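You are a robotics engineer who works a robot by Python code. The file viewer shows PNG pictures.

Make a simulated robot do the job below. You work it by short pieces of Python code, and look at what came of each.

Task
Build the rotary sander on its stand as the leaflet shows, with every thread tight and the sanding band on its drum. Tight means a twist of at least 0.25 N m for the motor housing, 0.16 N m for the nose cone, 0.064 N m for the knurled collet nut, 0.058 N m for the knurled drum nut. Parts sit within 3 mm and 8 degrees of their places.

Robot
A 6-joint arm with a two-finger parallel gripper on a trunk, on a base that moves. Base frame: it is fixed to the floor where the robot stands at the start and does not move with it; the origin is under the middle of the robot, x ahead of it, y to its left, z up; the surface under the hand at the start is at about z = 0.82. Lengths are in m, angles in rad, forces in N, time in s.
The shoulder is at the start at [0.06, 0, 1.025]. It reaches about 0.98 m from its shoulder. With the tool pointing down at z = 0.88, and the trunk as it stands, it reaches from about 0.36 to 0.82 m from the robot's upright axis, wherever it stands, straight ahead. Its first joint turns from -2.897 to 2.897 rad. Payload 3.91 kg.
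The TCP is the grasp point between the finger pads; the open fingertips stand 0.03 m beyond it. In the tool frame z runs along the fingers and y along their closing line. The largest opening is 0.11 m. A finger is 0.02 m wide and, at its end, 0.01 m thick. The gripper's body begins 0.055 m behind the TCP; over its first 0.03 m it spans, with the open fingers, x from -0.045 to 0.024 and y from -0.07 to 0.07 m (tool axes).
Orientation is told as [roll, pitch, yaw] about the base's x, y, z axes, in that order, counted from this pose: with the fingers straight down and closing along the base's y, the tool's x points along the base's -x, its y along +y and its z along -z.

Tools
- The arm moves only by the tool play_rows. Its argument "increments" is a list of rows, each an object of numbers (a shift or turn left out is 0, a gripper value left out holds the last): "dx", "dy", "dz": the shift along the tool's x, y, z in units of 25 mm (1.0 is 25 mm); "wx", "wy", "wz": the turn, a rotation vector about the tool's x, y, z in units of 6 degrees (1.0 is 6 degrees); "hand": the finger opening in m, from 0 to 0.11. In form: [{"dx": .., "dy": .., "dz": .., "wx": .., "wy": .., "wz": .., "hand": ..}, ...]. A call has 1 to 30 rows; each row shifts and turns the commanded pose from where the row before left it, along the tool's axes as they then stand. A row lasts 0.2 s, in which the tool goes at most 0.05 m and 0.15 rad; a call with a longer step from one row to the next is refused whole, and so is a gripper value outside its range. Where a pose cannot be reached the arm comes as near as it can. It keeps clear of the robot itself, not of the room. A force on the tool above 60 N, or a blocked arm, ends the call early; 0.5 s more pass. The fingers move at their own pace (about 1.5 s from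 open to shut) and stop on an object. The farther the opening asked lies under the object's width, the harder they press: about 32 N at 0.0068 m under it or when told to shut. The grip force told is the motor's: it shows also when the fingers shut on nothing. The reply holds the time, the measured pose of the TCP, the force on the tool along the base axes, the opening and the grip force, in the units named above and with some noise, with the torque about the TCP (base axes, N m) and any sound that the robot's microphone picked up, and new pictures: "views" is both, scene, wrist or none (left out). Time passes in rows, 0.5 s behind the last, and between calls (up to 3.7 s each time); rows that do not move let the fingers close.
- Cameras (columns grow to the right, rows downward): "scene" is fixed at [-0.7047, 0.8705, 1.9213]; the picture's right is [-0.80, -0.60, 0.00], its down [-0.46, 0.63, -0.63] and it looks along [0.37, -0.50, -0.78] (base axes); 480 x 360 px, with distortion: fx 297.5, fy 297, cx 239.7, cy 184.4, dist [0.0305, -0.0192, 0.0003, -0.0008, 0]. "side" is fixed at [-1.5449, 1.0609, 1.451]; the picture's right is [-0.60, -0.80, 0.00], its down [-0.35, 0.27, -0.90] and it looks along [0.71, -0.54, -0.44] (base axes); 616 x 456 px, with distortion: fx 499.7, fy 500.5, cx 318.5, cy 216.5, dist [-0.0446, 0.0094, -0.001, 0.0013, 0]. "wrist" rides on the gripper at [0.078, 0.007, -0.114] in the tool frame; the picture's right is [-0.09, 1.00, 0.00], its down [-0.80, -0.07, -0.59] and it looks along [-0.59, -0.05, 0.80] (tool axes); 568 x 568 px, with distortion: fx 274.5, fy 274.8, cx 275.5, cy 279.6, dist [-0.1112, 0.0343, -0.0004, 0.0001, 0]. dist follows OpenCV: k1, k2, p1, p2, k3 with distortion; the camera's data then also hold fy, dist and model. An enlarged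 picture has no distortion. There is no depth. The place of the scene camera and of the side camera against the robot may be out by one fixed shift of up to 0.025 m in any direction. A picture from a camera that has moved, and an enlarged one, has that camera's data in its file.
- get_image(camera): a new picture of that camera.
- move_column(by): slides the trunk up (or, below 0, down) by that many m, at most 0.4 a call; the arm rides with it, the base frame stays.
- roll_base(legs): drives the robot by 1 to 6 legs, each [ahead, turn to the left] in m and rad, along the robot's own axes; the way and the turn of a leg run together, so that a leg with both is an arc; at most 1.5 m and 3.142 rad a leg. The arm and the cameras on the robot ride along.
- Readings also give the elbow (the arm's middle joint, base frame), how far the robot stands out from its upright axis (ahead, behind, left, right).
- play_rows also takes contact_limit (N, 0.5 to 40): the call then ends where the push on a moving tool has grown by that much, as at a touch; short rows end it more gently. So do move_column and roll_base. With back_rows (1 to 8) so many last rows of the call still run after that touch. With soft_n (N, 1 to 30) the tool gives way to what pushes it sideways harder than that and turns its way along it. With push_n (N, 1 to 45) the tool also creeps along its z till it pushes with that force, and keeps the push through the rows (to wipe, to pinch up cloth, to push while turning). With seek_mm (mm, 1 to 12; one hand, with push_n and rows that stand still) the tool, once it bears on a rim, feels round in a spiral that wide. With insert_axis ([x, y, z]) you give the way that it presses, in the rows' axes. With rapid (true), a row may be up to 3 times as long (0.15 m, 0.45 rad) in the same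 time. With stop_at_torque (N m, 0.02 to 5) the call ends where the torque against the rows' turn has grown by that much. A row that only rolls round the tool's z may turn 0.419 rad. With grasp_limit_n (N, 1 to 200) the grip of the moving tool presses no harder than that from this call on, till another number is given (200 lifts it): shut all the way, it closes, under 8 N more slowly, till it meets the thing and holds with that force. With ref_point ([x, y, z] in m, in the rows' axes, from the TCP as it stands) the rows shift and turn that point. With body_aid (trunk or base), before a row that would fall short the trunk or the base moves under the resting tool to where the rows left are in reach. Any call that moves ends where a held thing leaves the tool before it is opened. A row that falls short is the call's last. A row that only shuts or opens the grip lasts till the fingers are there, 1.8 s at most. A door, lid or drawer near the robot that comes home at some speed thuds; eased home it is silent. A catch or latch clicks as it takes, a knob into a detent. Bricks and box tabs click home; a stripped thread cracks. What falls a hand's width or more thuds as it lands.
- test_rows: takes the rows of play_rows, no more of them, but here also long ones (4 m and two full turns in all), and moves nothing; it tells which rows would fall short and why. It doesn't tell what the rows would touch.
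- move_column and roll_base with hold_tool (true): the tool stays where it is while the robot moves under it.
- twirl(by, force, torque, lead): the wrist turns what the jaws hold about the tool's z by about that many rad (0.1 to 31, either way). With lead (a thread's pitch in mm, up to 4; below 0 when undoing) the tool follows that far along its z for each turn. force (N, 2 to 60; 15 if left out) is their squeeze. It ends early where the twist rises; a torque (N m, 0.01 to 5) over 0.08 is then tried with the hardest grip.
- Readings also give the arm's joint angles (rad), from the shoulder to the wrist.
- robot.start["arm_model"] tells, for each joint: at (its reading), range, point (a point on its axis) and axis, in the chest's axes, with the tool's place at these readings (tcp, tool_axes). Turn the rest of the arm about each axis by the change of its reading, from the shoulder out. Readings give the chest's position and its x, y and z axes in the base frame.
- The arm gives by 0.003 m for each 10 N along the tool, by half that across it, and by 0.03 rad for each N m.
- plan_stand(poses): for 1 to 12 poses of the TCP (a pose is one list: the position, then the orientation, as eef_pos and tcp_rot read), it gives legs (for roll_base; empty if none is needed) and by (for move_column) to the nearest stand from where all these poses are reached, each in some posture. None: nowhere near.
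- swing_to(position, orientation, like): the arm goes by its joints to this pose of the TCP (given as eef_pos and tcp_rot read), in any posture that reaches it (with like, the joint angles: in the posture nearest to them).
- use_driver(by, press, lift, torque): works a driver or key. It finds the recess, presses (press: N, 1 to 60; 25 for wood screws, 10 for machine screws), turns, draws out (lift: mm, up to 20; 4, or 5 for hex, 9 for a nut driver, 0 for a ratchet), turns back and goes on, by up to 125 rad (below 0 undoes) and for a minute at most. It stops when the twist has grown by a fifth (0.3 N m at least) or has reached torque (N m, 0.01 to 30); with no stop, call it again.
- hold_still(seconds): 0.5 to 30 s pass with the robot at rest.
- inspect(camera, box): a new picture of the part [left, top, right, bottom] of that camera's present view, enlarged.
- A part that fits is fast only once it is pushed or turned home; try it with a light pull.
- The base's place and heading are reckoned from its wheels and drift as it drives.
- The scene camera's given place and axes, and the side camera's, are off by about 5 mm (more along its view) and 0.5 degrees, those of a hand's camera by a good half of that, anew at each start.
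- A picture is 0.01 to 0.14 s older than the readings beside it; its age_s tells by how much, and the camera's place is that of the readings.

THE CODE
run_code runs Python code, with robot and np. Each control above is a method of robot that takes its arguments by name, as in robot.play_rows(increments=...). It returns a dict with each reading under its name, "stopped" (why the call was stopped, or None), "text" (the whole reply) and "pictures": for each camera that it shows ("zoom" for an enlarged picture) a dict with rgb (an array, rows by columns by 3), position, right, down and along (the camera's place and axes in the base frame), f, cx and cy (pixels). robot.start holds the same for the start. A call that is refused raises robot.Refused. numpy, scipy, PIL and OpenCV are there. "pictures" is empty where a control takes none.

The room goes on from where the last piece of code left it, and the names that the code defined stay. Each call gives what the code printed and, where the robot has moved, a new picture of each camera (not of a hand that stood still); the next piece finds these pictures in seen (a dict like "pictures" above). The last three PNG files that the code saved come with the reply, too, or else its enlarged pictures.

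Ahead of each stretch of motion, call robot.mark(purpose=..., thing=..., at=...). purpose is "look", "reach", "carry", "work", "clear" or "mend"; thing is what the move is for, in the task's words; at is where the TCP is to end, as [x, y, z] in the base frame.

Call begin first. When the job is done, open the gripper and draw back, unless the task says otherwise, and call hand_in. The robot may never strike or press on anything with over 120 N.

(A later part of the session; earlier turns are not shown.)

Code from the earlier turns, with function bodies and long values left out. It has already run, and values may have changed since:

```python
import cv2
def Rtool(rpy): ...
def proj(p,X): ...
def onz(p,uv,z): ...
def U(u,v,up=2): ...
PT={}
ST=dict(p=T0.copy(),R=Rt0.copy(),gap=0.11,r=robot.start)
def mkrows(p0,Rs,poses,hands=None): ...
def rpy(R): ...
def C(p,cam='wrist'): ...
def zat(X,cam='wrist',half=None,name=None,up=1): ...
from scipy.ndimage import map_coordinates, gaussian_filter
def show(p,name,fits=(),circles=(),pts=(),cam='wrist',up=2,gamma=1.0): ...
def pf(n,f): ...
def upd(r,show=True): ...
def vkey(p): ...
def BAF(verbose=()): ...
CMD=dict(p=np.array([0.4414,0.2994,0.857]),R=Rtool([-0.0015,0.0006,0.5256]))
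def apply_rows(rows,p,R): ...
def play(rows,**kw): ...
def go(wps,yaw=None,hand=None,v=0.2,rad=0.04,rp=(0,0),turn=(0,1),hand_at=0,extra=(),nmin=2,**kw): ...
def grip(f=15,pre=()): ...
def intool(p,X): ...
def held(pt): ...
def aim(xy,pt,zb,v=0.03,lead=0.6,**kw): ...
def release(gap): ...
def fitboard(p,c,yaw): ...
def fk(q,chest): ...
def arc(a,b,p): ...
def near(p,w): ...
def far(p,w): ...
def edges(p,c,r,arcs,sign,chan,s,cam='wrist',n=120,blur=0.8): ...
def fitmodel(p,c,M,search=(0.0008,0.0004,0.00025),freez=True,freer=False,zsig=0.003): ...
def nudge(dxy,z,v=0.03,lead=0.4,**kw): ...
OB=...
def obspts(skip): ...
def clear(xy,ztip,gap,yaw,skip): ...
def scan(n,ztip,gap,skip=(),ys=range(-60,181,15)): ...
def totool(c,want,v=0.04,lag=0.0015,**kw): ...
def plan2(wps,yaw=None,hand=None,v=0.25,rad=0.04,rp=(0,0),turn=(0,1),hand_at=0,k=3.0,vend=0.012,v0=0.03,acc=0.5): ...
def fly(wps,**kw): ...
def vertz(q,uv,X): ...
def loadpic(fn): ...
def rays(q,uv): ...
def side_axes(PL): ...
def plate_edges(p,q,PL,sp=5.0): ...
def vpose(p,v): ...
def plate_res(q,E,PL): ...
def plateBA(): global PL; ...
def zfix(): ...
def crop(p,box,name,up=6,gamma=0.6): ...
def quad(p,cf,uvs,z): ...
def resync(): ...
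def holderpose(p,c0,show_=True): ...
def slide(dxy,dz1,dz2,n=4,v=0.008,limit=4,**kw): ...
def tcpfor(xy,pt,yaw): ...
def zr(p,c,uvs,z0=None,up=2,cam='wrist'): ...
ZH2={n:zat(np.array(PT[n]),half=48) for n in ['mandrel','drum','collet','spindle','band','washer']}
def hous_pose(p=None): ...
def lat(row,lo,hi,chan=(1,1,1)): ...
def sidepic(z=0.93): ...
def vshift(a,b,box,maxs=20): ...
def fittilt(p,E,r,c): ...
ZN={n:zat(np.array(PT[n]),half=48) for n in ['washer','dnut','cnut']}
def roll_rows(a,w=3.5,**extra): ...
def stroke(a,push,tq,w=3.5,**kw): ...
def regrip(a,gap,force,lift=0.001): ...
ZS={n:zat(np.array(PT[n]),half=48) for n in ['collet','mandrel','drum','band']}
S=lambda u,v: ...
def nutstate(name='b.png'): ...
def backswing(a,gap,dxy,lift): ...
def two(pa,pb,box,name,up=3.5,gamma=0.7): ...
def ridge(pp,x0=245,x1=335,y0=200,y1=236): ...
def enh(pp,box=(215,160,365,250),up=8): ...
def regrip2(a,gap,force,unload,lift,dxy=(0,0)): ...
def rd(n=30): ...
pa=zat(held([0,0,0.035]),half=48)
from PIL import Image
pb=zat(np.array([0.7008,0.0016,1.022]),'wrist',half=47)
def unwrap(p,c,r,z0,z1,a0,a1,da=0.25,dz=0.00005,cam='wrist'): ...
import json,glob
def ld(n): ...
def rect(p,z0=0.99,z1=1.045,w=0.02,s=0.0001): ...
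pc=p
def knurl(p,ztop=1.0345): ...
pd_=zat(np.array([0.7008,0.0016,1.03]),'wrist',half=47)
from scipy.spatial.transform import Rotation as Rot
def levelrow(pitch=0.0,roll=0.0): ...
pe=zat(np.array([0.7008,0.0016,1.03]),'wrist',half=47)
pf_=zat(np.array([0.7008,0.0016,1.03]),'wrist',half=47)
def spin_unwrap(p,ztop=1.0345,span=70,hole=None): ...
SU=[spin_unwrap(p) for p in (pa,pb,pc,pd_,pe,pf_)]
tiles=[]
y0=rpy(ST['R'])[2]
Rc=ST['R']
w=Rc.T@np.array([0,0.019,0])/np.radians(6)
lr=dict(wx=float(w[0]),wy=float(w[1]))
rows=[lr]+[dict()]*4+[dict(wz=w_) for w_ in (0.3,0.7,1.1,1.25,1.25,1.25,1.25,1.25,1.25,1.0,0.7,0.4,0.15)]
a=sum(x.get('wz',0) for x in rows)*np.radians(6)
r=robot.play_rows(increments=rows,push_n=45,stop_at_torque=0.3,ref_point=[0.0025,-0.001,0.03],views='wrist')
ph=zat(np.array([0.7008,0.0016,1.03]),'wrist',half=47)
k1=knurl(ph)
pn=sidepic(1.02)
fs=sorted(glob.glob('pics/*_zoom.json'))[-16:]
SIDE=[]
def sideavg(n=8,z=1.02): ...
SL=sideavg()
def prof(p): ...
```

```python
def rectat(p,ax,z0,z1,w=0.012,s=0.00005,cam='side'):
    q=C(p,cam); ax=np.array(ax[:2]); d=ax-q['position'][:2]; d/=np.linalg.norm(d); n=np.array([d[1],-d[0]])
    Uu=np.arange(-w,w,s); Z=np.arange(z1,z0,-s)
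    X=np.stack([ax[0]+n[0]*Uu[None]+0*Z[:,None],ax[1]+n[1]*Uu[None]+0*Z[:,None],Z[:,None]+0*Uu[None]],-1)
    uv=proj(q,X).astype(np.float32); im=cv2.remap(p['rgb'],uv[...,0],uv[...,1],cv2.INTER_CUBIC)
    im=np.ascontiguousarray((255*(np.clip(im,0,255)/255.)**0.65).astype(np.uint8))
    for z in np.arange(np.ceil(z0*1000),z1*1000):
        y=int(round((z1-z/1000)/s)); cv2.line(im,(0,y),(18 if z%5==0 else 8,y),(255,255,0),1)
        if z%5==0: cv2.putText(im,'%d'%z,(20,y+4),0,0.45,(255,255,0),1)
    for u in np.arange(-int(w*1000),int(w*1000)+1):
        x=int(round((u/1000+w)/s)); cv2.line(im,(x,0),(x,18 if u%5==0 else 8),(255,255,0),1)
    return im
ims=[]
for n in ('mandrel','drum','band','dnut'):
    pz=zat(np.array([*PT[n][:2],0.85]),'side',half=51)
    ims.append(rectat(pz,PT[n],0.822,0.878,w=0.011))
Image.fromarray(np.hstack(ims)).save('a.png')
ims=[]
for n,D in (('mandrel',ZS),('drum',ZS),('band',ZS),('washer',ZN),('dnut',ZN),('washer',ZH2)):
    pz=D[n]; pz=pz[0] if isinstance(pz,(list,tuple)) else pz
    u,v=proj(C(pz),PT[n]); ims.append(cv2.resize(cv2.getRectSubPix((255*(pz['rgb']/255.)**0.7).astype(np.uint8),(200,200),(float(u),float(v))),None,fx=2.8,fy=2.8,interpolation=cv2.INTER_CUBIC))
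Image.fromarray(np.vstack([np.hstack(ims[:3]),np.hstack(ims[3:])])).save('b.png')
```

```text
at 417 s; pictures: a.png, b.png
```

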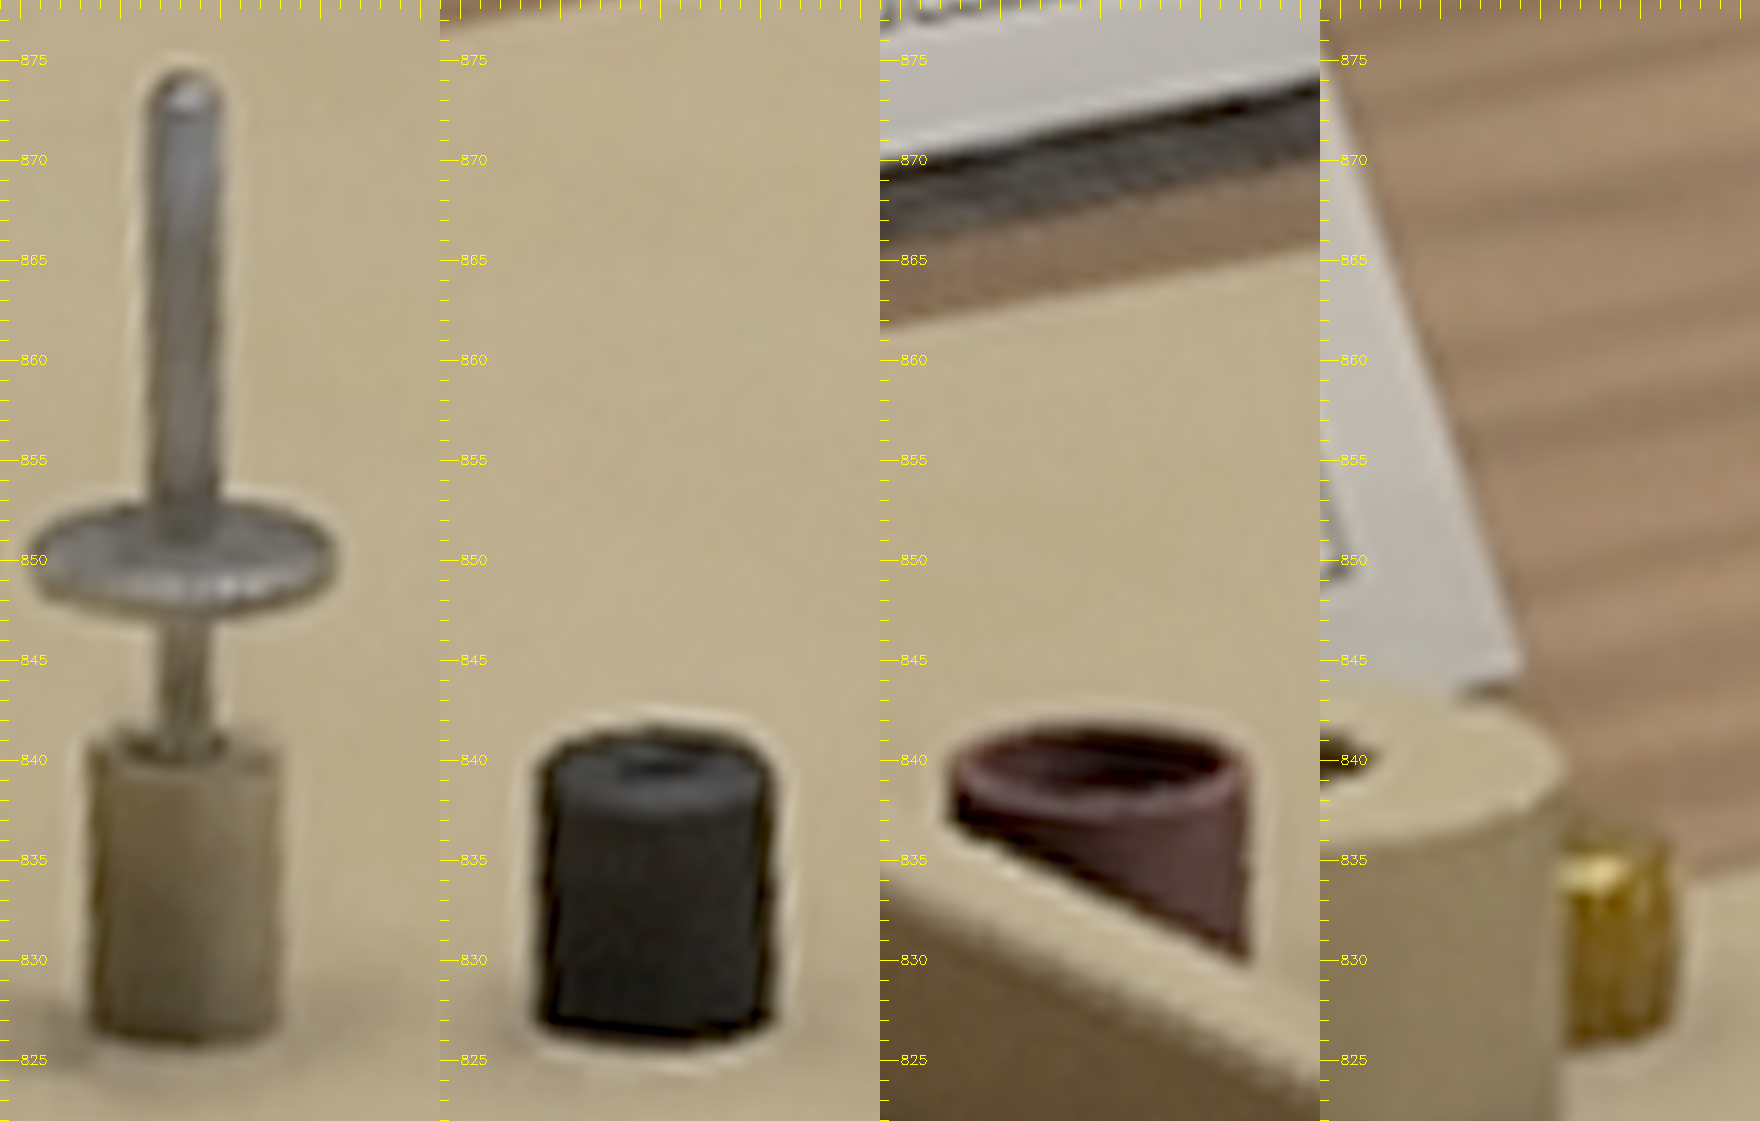

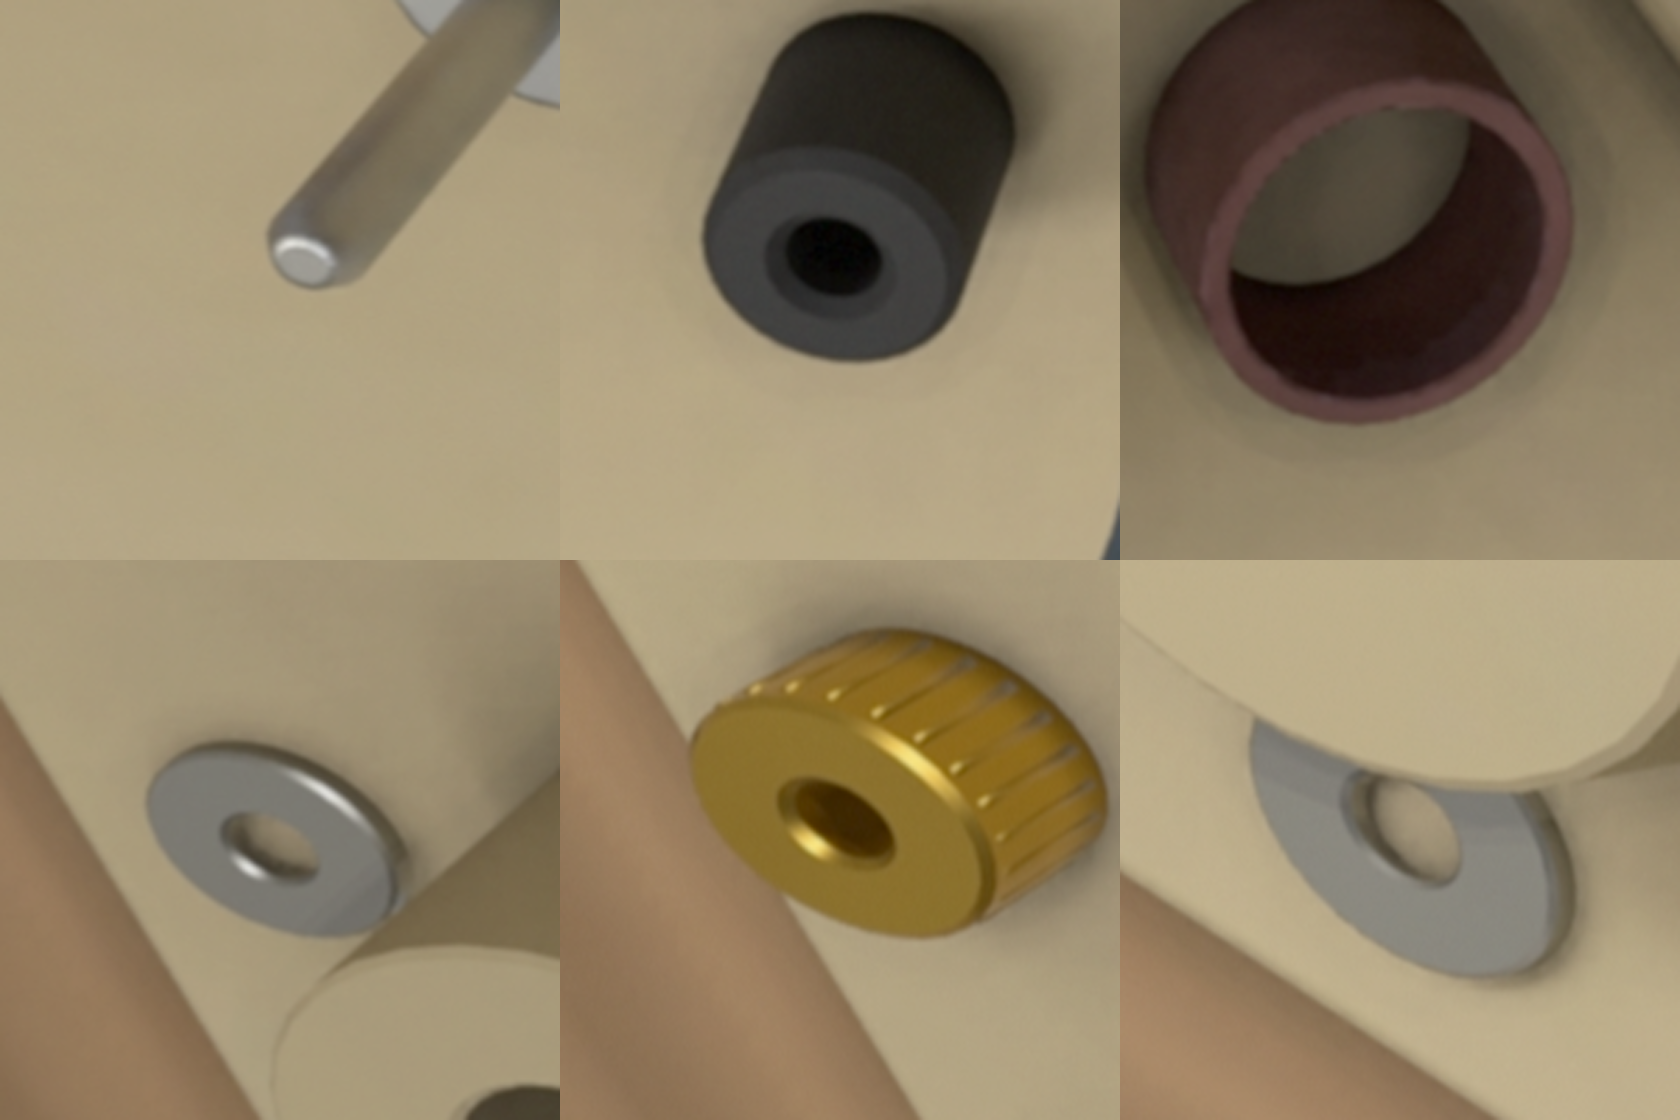

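```python
robot.mark(purpose='reach',thing='mandrel',at=[0.3555,0.402,0.8825])
yw=-2.0735
CMD['p']=np.array([0.6990,-0.0012,1.0465]); CMD['R']=Rot.from_rotvec([0,0.019,0]).as_matrix()@Rtool([0,0,yw])
p0,Rs=CMD['p'].copy(),CMD['R'].copy()
poses=[(p0+[0,0,dz],Rot.from_rotvec([0,a,0]).as_matrix()@Rtool([0,0,yw])) for dz,a in ((0.006,0.013),(0.013,0.006),(0.020,0.0),(0.028,0.0))]
pre=mkrows(p0,Rs,poses)
CMD['p'],CMD['R']=poses[-1]
YM=np.radians(-100)
rows=plan2([[0.699,-0.001,1.098],[0.53,0.21,1.05],[0.365,0.39,0.945],[0.3555,0.402,0.925],[0.3555,0.402,0.899]],yaw=YM,hand=0.02,hand_at=0.1,turn=(0.08,0.8),rad=0.03,v0=0.05)
CMD['p'],CMD['R']=p0,Rs
print(len(pre+rows)); t=robot.test_rows(increments=pre+rows); print(t['text'][:300])
r=play(pre+rows,views='wrist')
SU_=sideavg(2); print('unloaded',prof(SU_))
p=zat(np.array([0.3555,0.402,0.858]),half=47,name='a.png',up=2)
pz=zat(np.array([*PT['mandrel'][:2],0.85]),'side',half=51); Image.fromarray(rectat(pz,PT['mandrel'],0.835,0.89,w=0.025)).save('b.png')
```

```text
21
every row is in reach
t 421.8 TCP [0.3572 0.4038 0.8958] rpy [-0.009  -0.0029 -1.7465] | eef [0.356, 0.4025, 0.8962] F [-0.2, -0.3, 0.2] T [0.0, 0.01, -0.02] gap 0.0201 grip 0.0 stop None
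   err mm [ 1.7283  1.7577 -3.2075] cmd rpy [ 0.      0.     -1.7453]
unloaded [16.74 12.76  3.78  3.98 12.96]
at 422 s; pictures: scene, wrist, side, a.png, b.png
```

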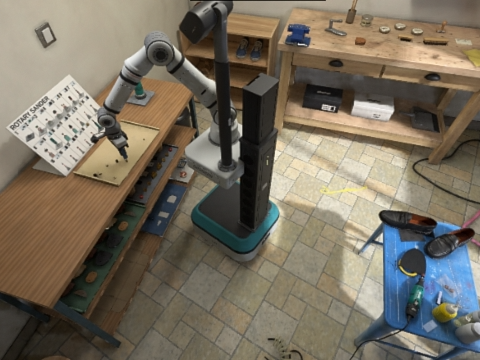

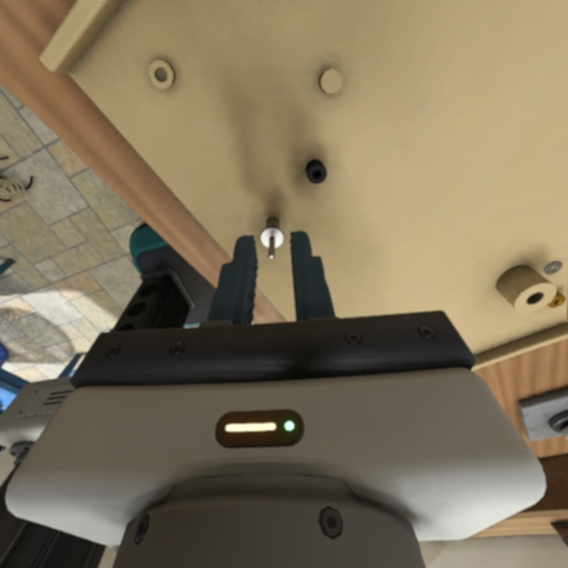

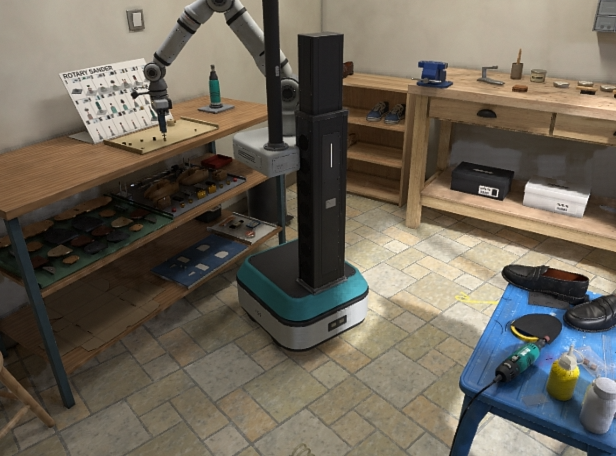

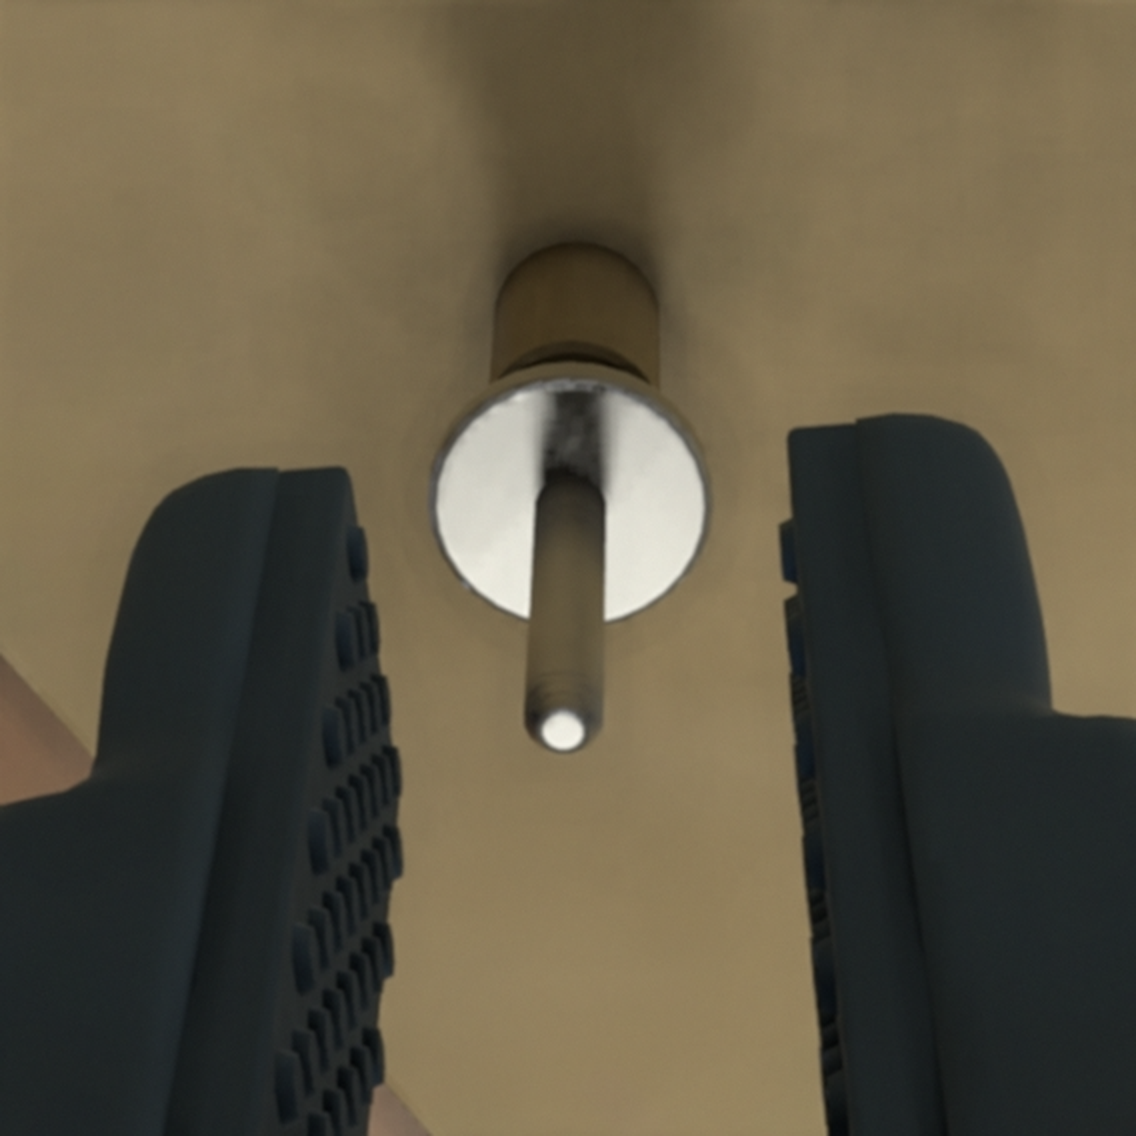

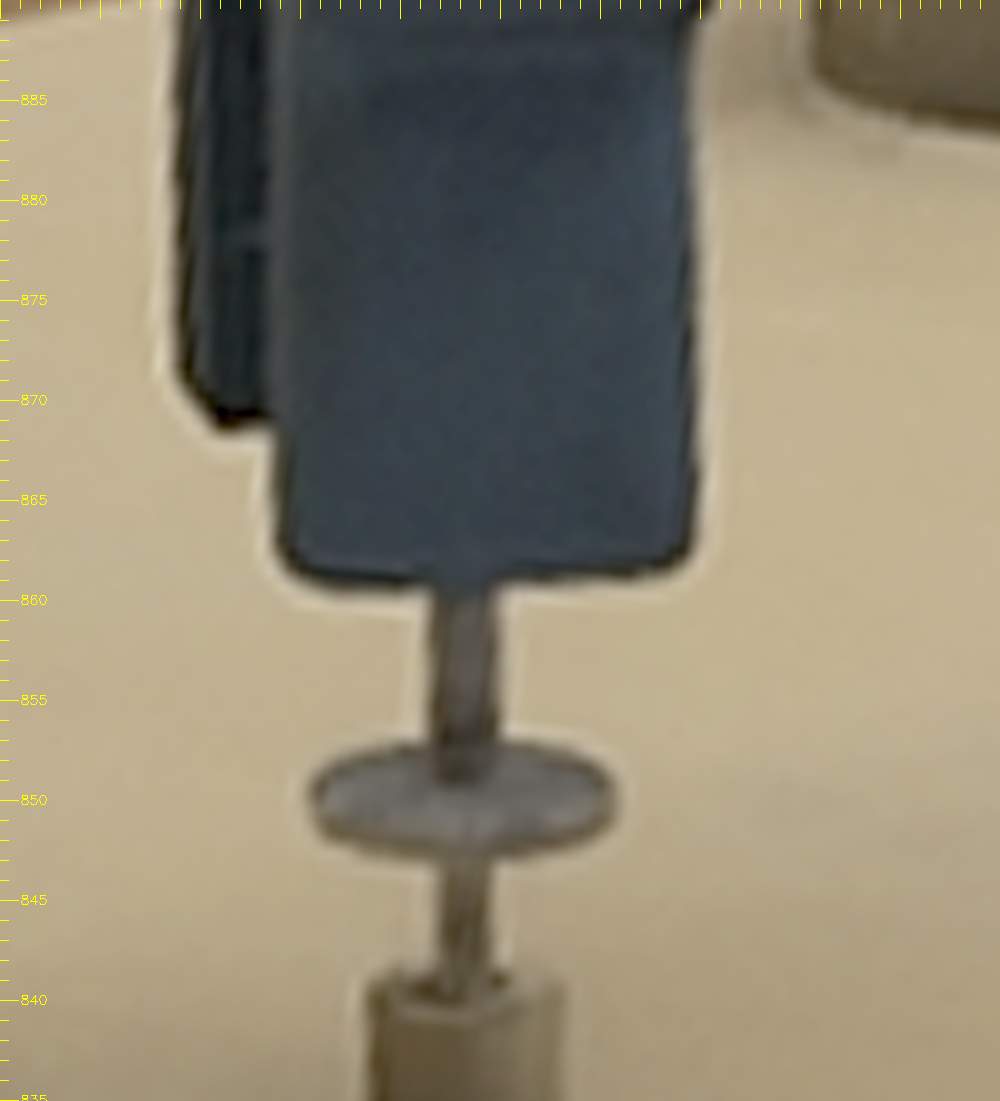

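```python
resync(); CMD['p'][:2]+=[0.001,0.0012]; print(CMD['p'])
q=C(p)
X0=onz(q,U(570,500),0.8508+zfix())
ff=fitmodel(p,X0,[(0.0073,0,[(20,155),(205,340)],-1)],search=(0.0008,0.0003,0.0002),freez=False,freer=True)
X1=onz(q,U(563,730),0.8741+zfix())
ft=fitmodel(p,X1,[(0.0011,0,None,-1)],search=(0.0005,0.0003,0.0002),freez=False,freer=True)
show(p,'a.png',fits=[ff,ft],up=2);
print(zfix())
pdz=zat(PT['drum'],half=47); ZM={'drum':pdz}
fd=fitmodel(pdz,PT['drum'],[(0.0022,0,None,1)],search=(0.002,0.0005,0.0002),freez=False,freer=True); show(pdz,'b.png',fits=[fd],gamma=0.5,up=2);
```

```text
[0.3565 0.4032 0.895 ]
fit [0.3555 0.4024 0.8508] tool [-0.0015 -0.0011  0.045 ] mad 0.011 frac [np.float64(0.99)] ('d', array([14.6574]))
fit [0.3556 0.4026 0.8741] tool [-0.0014 -0.0012  0.0217] mad 0.009 frac [np.float64(1.0)] ('d', array([2.0378]))
-3.7675652905799772e-06
fit [0.3924 0.4319 0.8397] tool [0.034  0.0302 0.0557] mad 0.042 frac [np.float64(0.57)] ('d', array([5.4444]))
at 422 s; pictures: a.png, b.png
```

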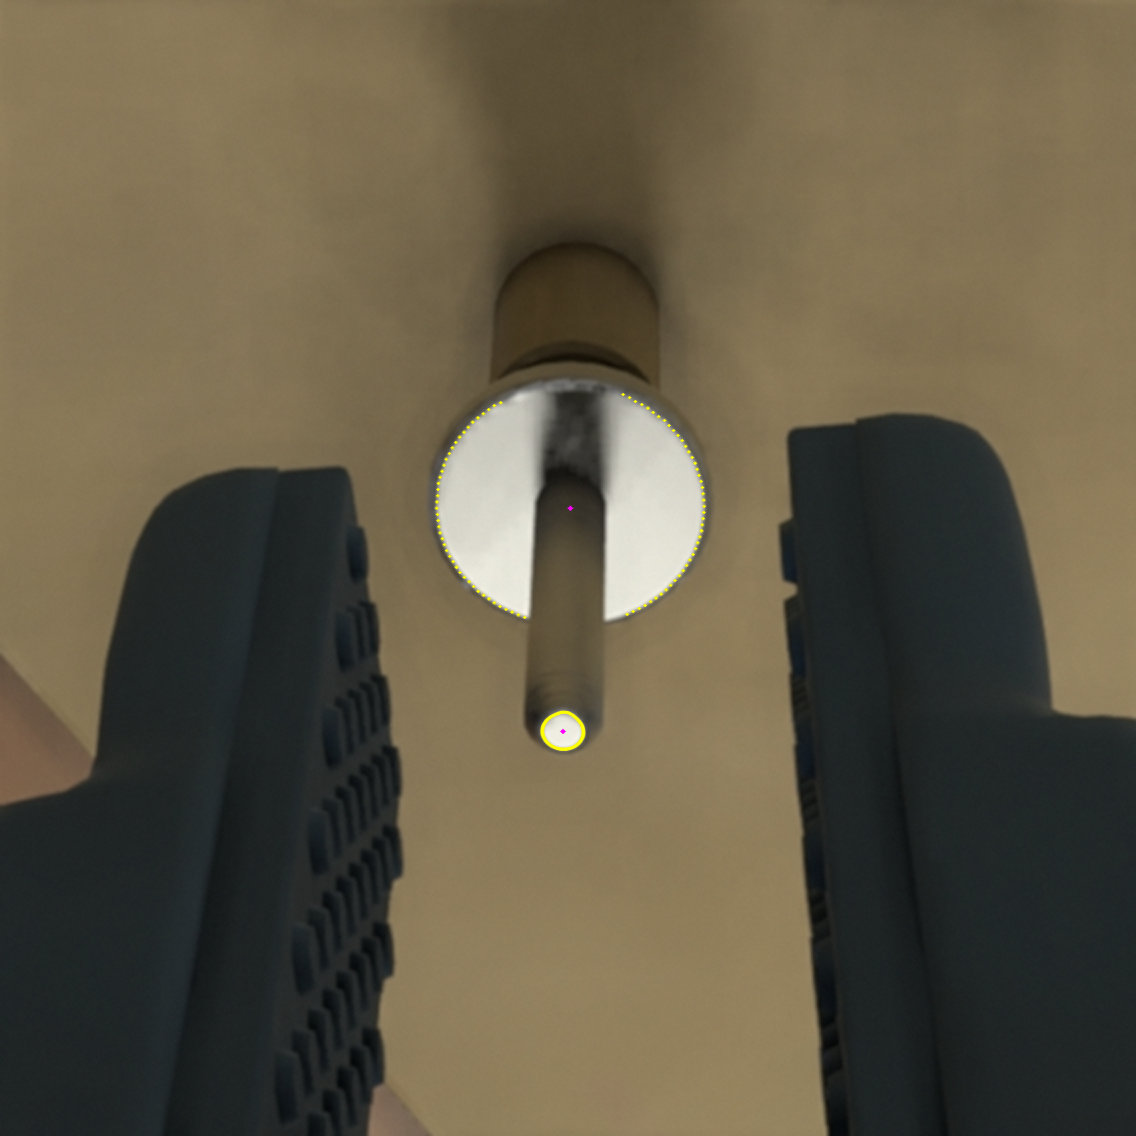

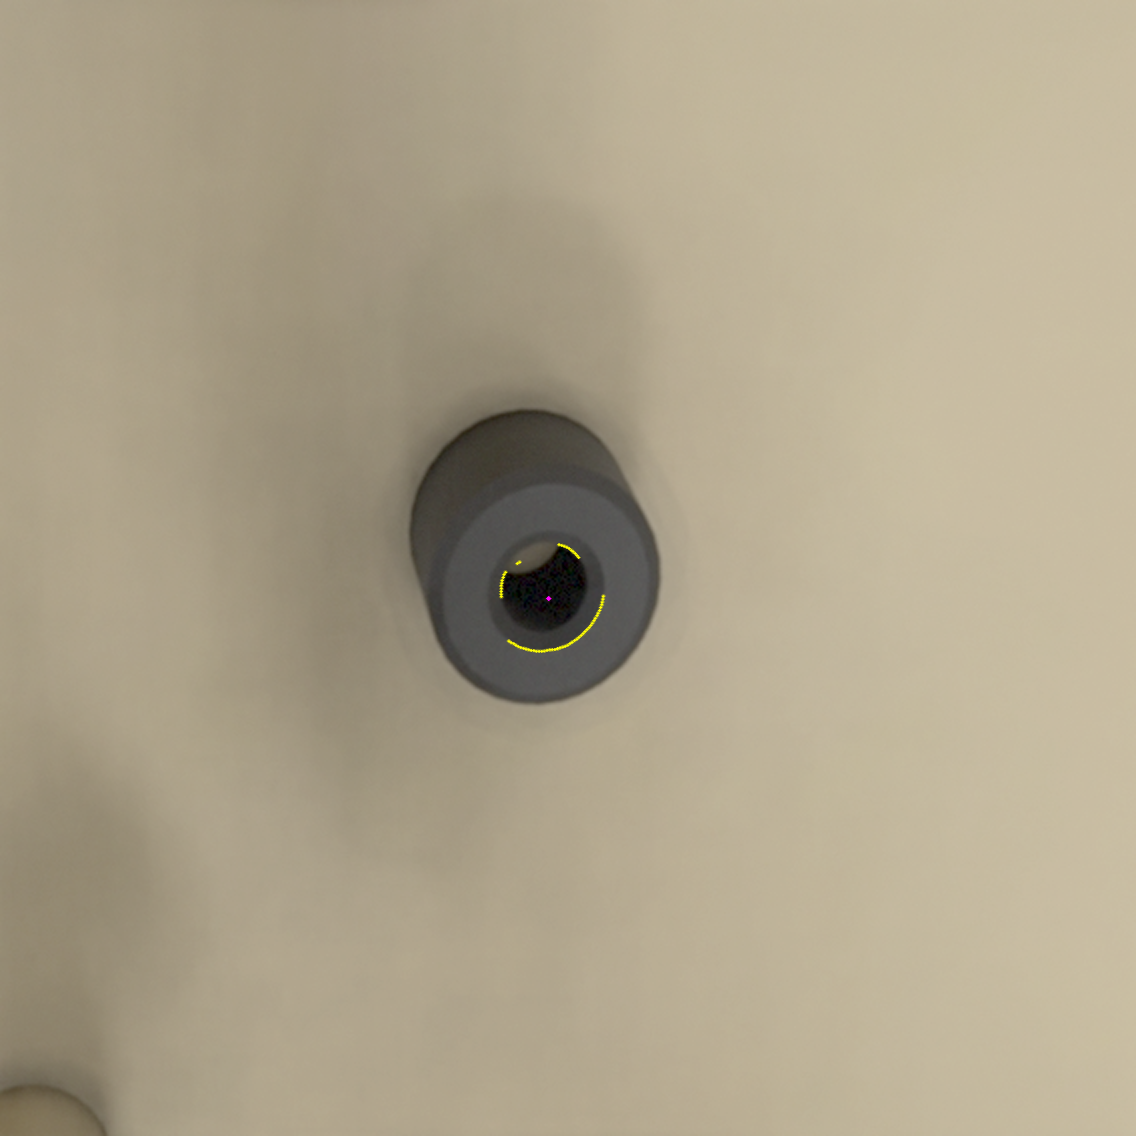

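```python
c=0.5*(ff['c']+ft['c'])
d=c[:2]-held([0,0,0.035])[:2]; print(1000*d)
r=nudge(d*0.7,0.8822,v=0.04,hand=0.011,views='wrist')
p=zat(np.array([0.3555,0.402,0.858]),half=47)
ft=fitmodel(p,[*c[:2],0.8741+zfix()],[(0.00102,0,None,-1)],search=(0.0015,0.0003,0.0002),freez=False)
show(p,'a.png',fits=[ft],up=2);
pz=zat(np.array([*PT['mandrel'][:2],0.85]),'side',half=51); Image.fromarray(rectat(pz,PT['mandrel'],0.835,0.87,w=0.02)).save('b.png')
```

```text
[-1.3734 -1.2232]
t 422.7 TCP [0.3578 0.4044 0.8825] rpy [-0.0084 -0.0013 -1.7469] | eef [0.3559, 0.4009, 0.8829] F [-0.2, 0.3, 0.1] T [0.01, 0.02, -0.02] gap 0.0112 grip 0.0 stop None
   err mm [2.2522 2.0858 0.2664] cmd rpy [ 0.      0.     -1.7453]
fit [0.3561 0.4036 0.8741] tool [-0.0011 -0.0014  0.0084] mad 0.023 frac [np.float64(1.0)]
at 423 s; pictures: scene, wrist, side, a.png, b.png
```

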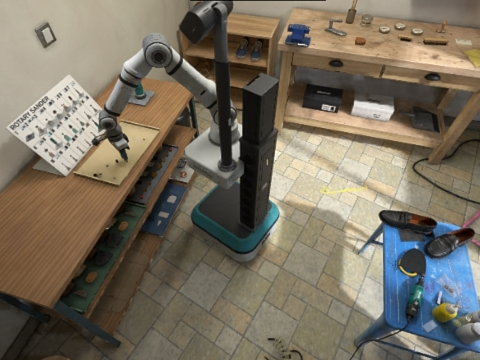

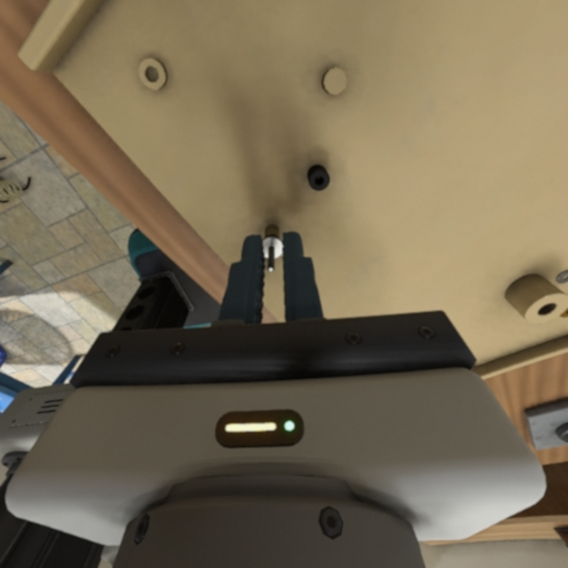

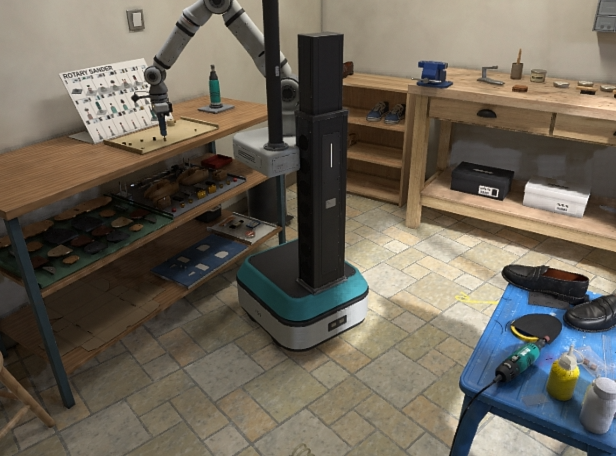

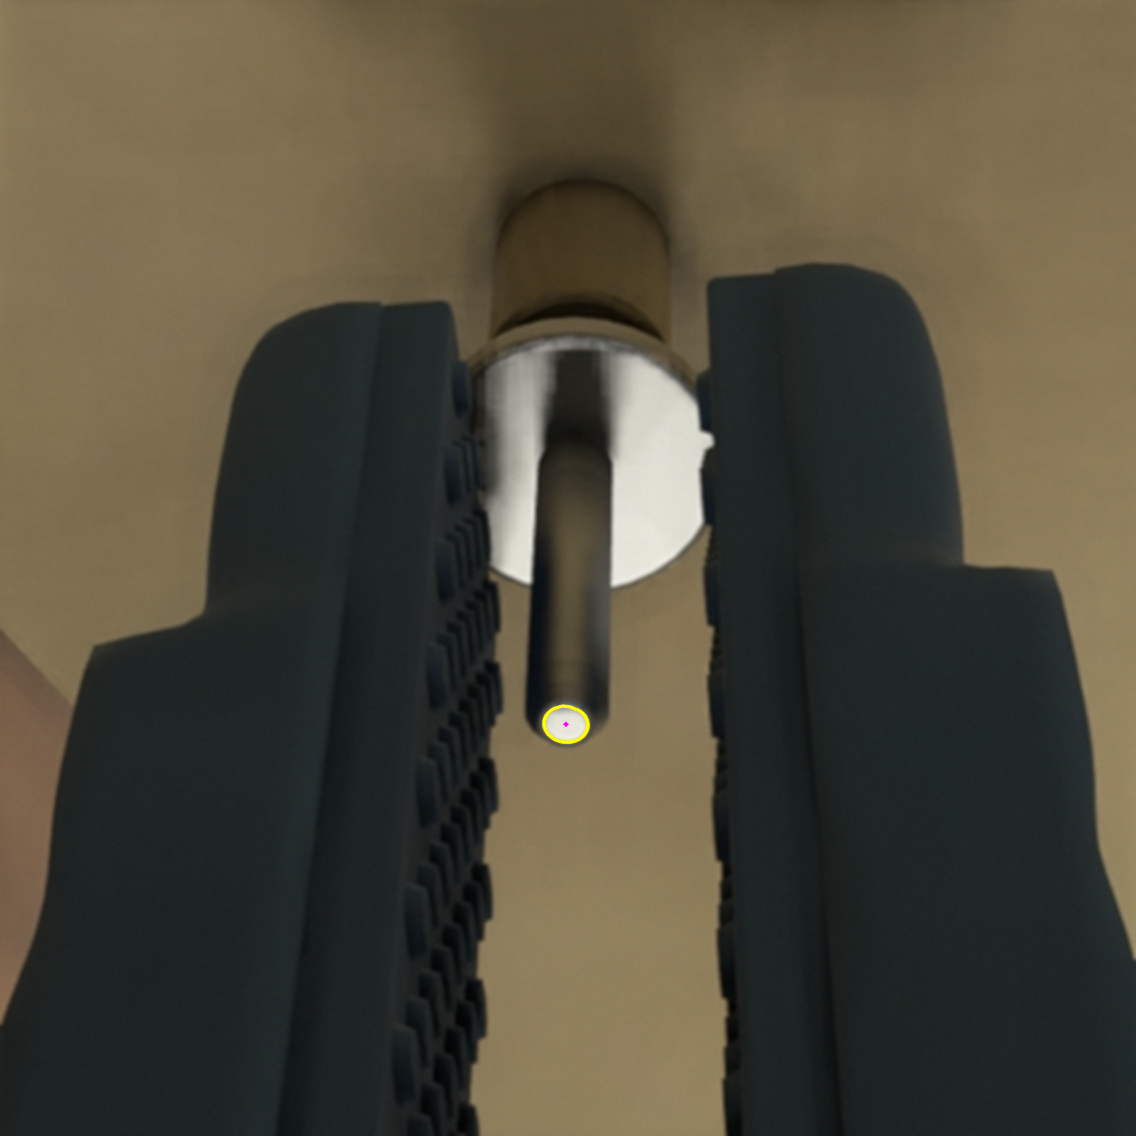

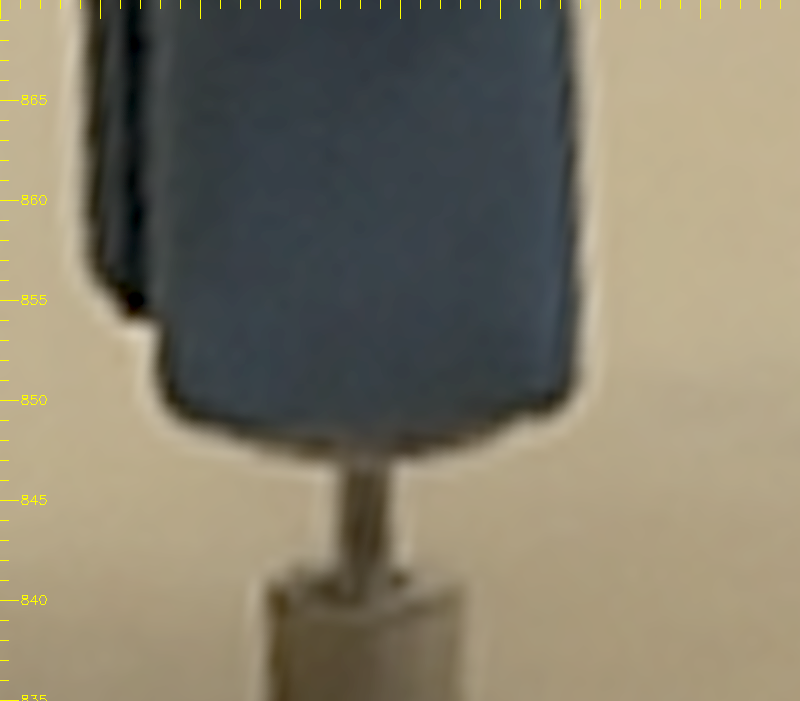

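```python
r=play([dict(dx=-0.0006/0.025,dy=-0.0012/0.025),dict(hand=0.0)],grasp_limit_n=25,views='wrist')
p=zat(np.array([0.3555,0.402,0.858]),half=47)
ft=fitmodel(p,[*ft['c'][:2],0.8741+zfix()],[(0.00102,0,None,-1)],search=(0.0015,0.0003,0.0002),freez=False)
show(p,'a.png',fits=[ft],up=2);
pz=zat(np.array([*PT['mandrel'][:2],0.85]),'side',half=51); Image.fromarray(rectat(pz,PT['mandrel'],0.835,0.87,w=0.02)).save('b.png')
```

```text
t 423.6 TCP [0.3573 0.4021 0.8831] rpy [-0.0079 -0.0011 -1.7473] | eef [0.3556, 0.4021, 0.884] F [-0.5, 0.6, -0.2] T [-0.02, -0.02, 0.0] gap 0.0023 grip 32.1 stop None
   err mm [3.0748 0.0934 0.9429] cmd rpy [ 0.      0.     -1.7453]
fit [0.3562 0.4031 0.8739] tool [ 0.0008 -0.0013  0.0093] mad 0.070 frac [np.float64(0.4)]
at 424 s; pictures: scene, wrist, side, a.png, b.png
```

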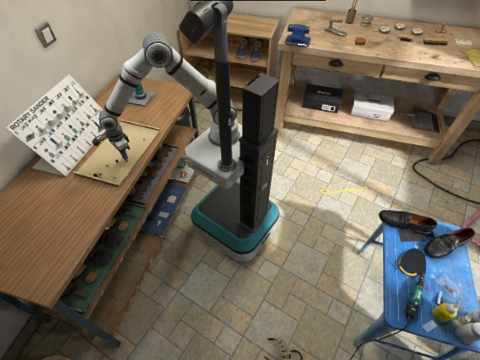

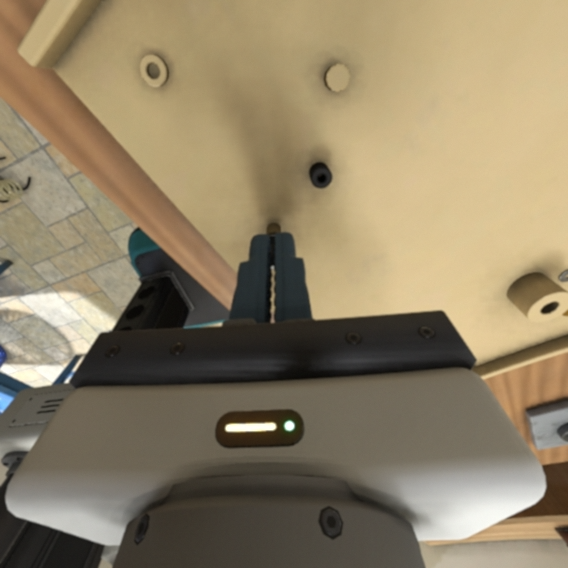

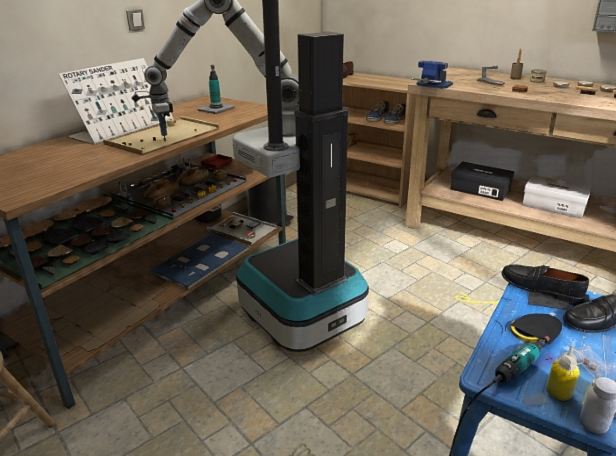

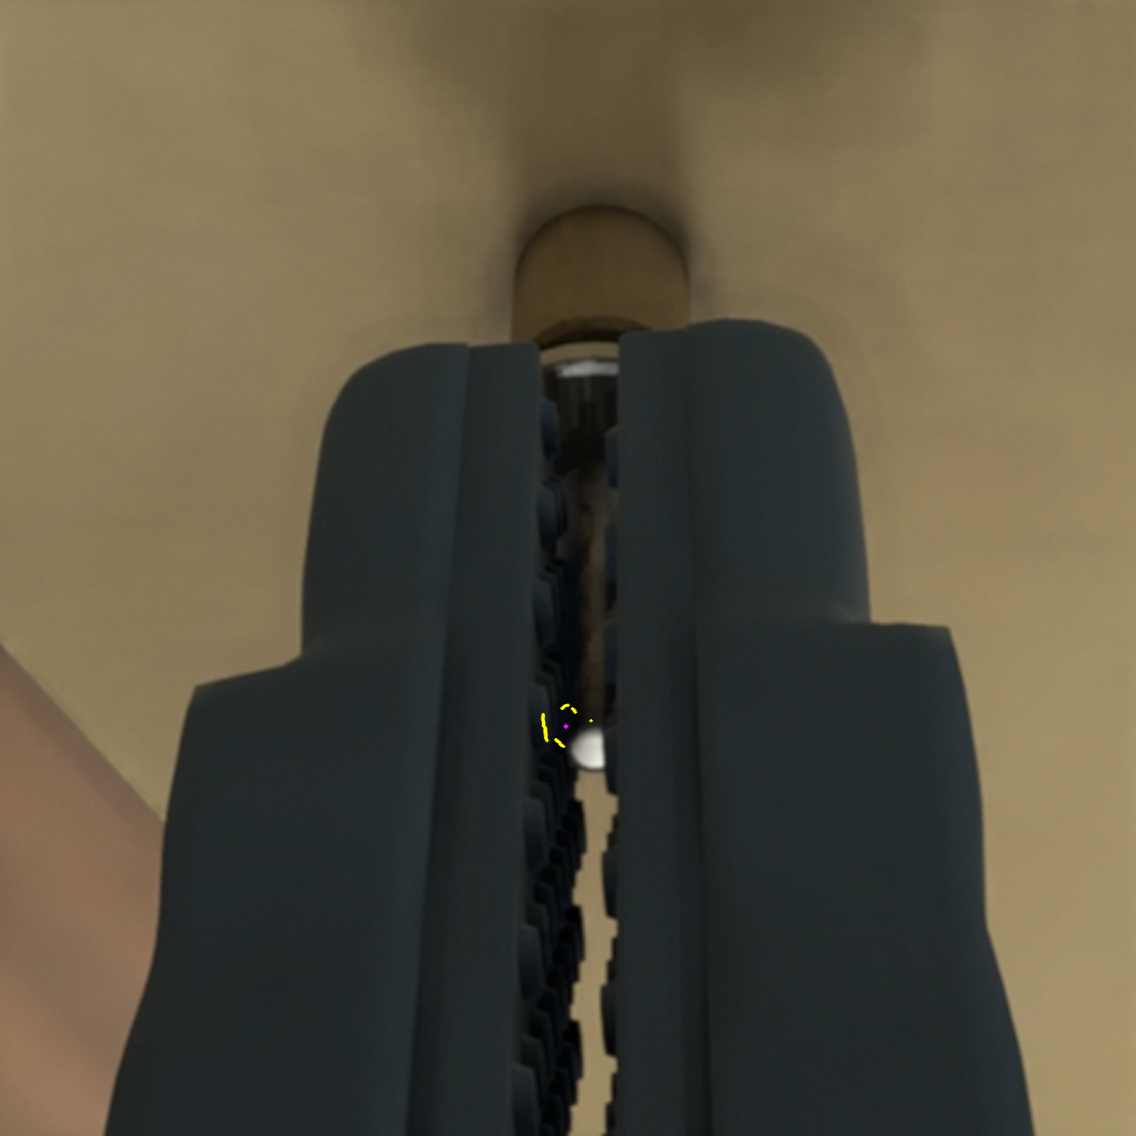

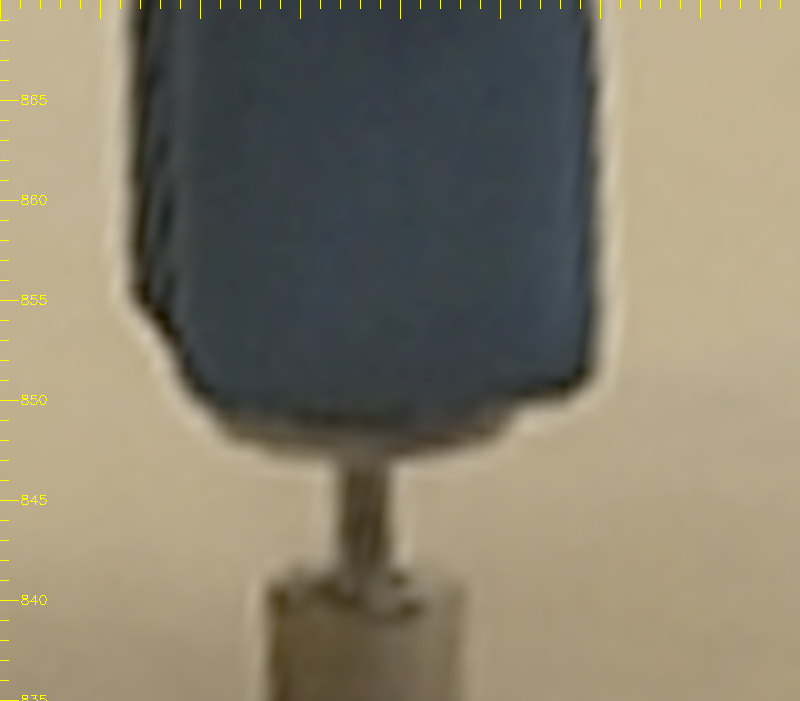

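```python
robot.mark(purpose='carry',thing='mandrel',at=[0.7008,0.0016,1.072])
OB.pop('mandrel',None)
CMD['p'][:2]+=[0.001,0.0]
x,y,z=CMD['p']; p0,Rs=CMD['p'].copy(),CMD['R'].copy()
poses=[(p0+[0,0,dz],Rs) for dz in (0.003,0.009,0.018)]
pre=mkrows(p0,Rs,poses); CMD['p']=poses[-1][0]
YT=np.radians(-115)
rows=plan2([[x,y,0.95],[0.54,0.2,1.11],[0.682,0.02,1.135],[0.7004,0.001,1.125],[0.7004,0.001,1.0965]],yaw=YT,turn=(0.1,0.8),rad=0.03,v0=0.06)
CMD['p']=p0
r=play(pre+rows,views='wrist')
p=zat(np.array([0.7008,0.0016,1.045]),half=47,name='a.png',up=2)
pz=sidepic(1.02); Image.fromarray(rectat(pz,[0.7008,0.0016],1.02,1.075,w=0.02)).save('b.png')
```

```text
t 428.1 TCP [0.7001 0.0013 1.0939] rpy [-0.0044 -0.0033 -2.0135] | eef [0.6995, -0.0007, 1.0945] F [-0.3, 0.0, 0.2] T [0.01, -0.01, -0.03] gap 0.0026 grip 32.0 stop None
   err mm [-0.3436  0.3424 -2.6112] cmd rpy [ 0.      0.     -2.0071]
at 428 s; pictures: scene, wrist, side, a.png, b.png
```

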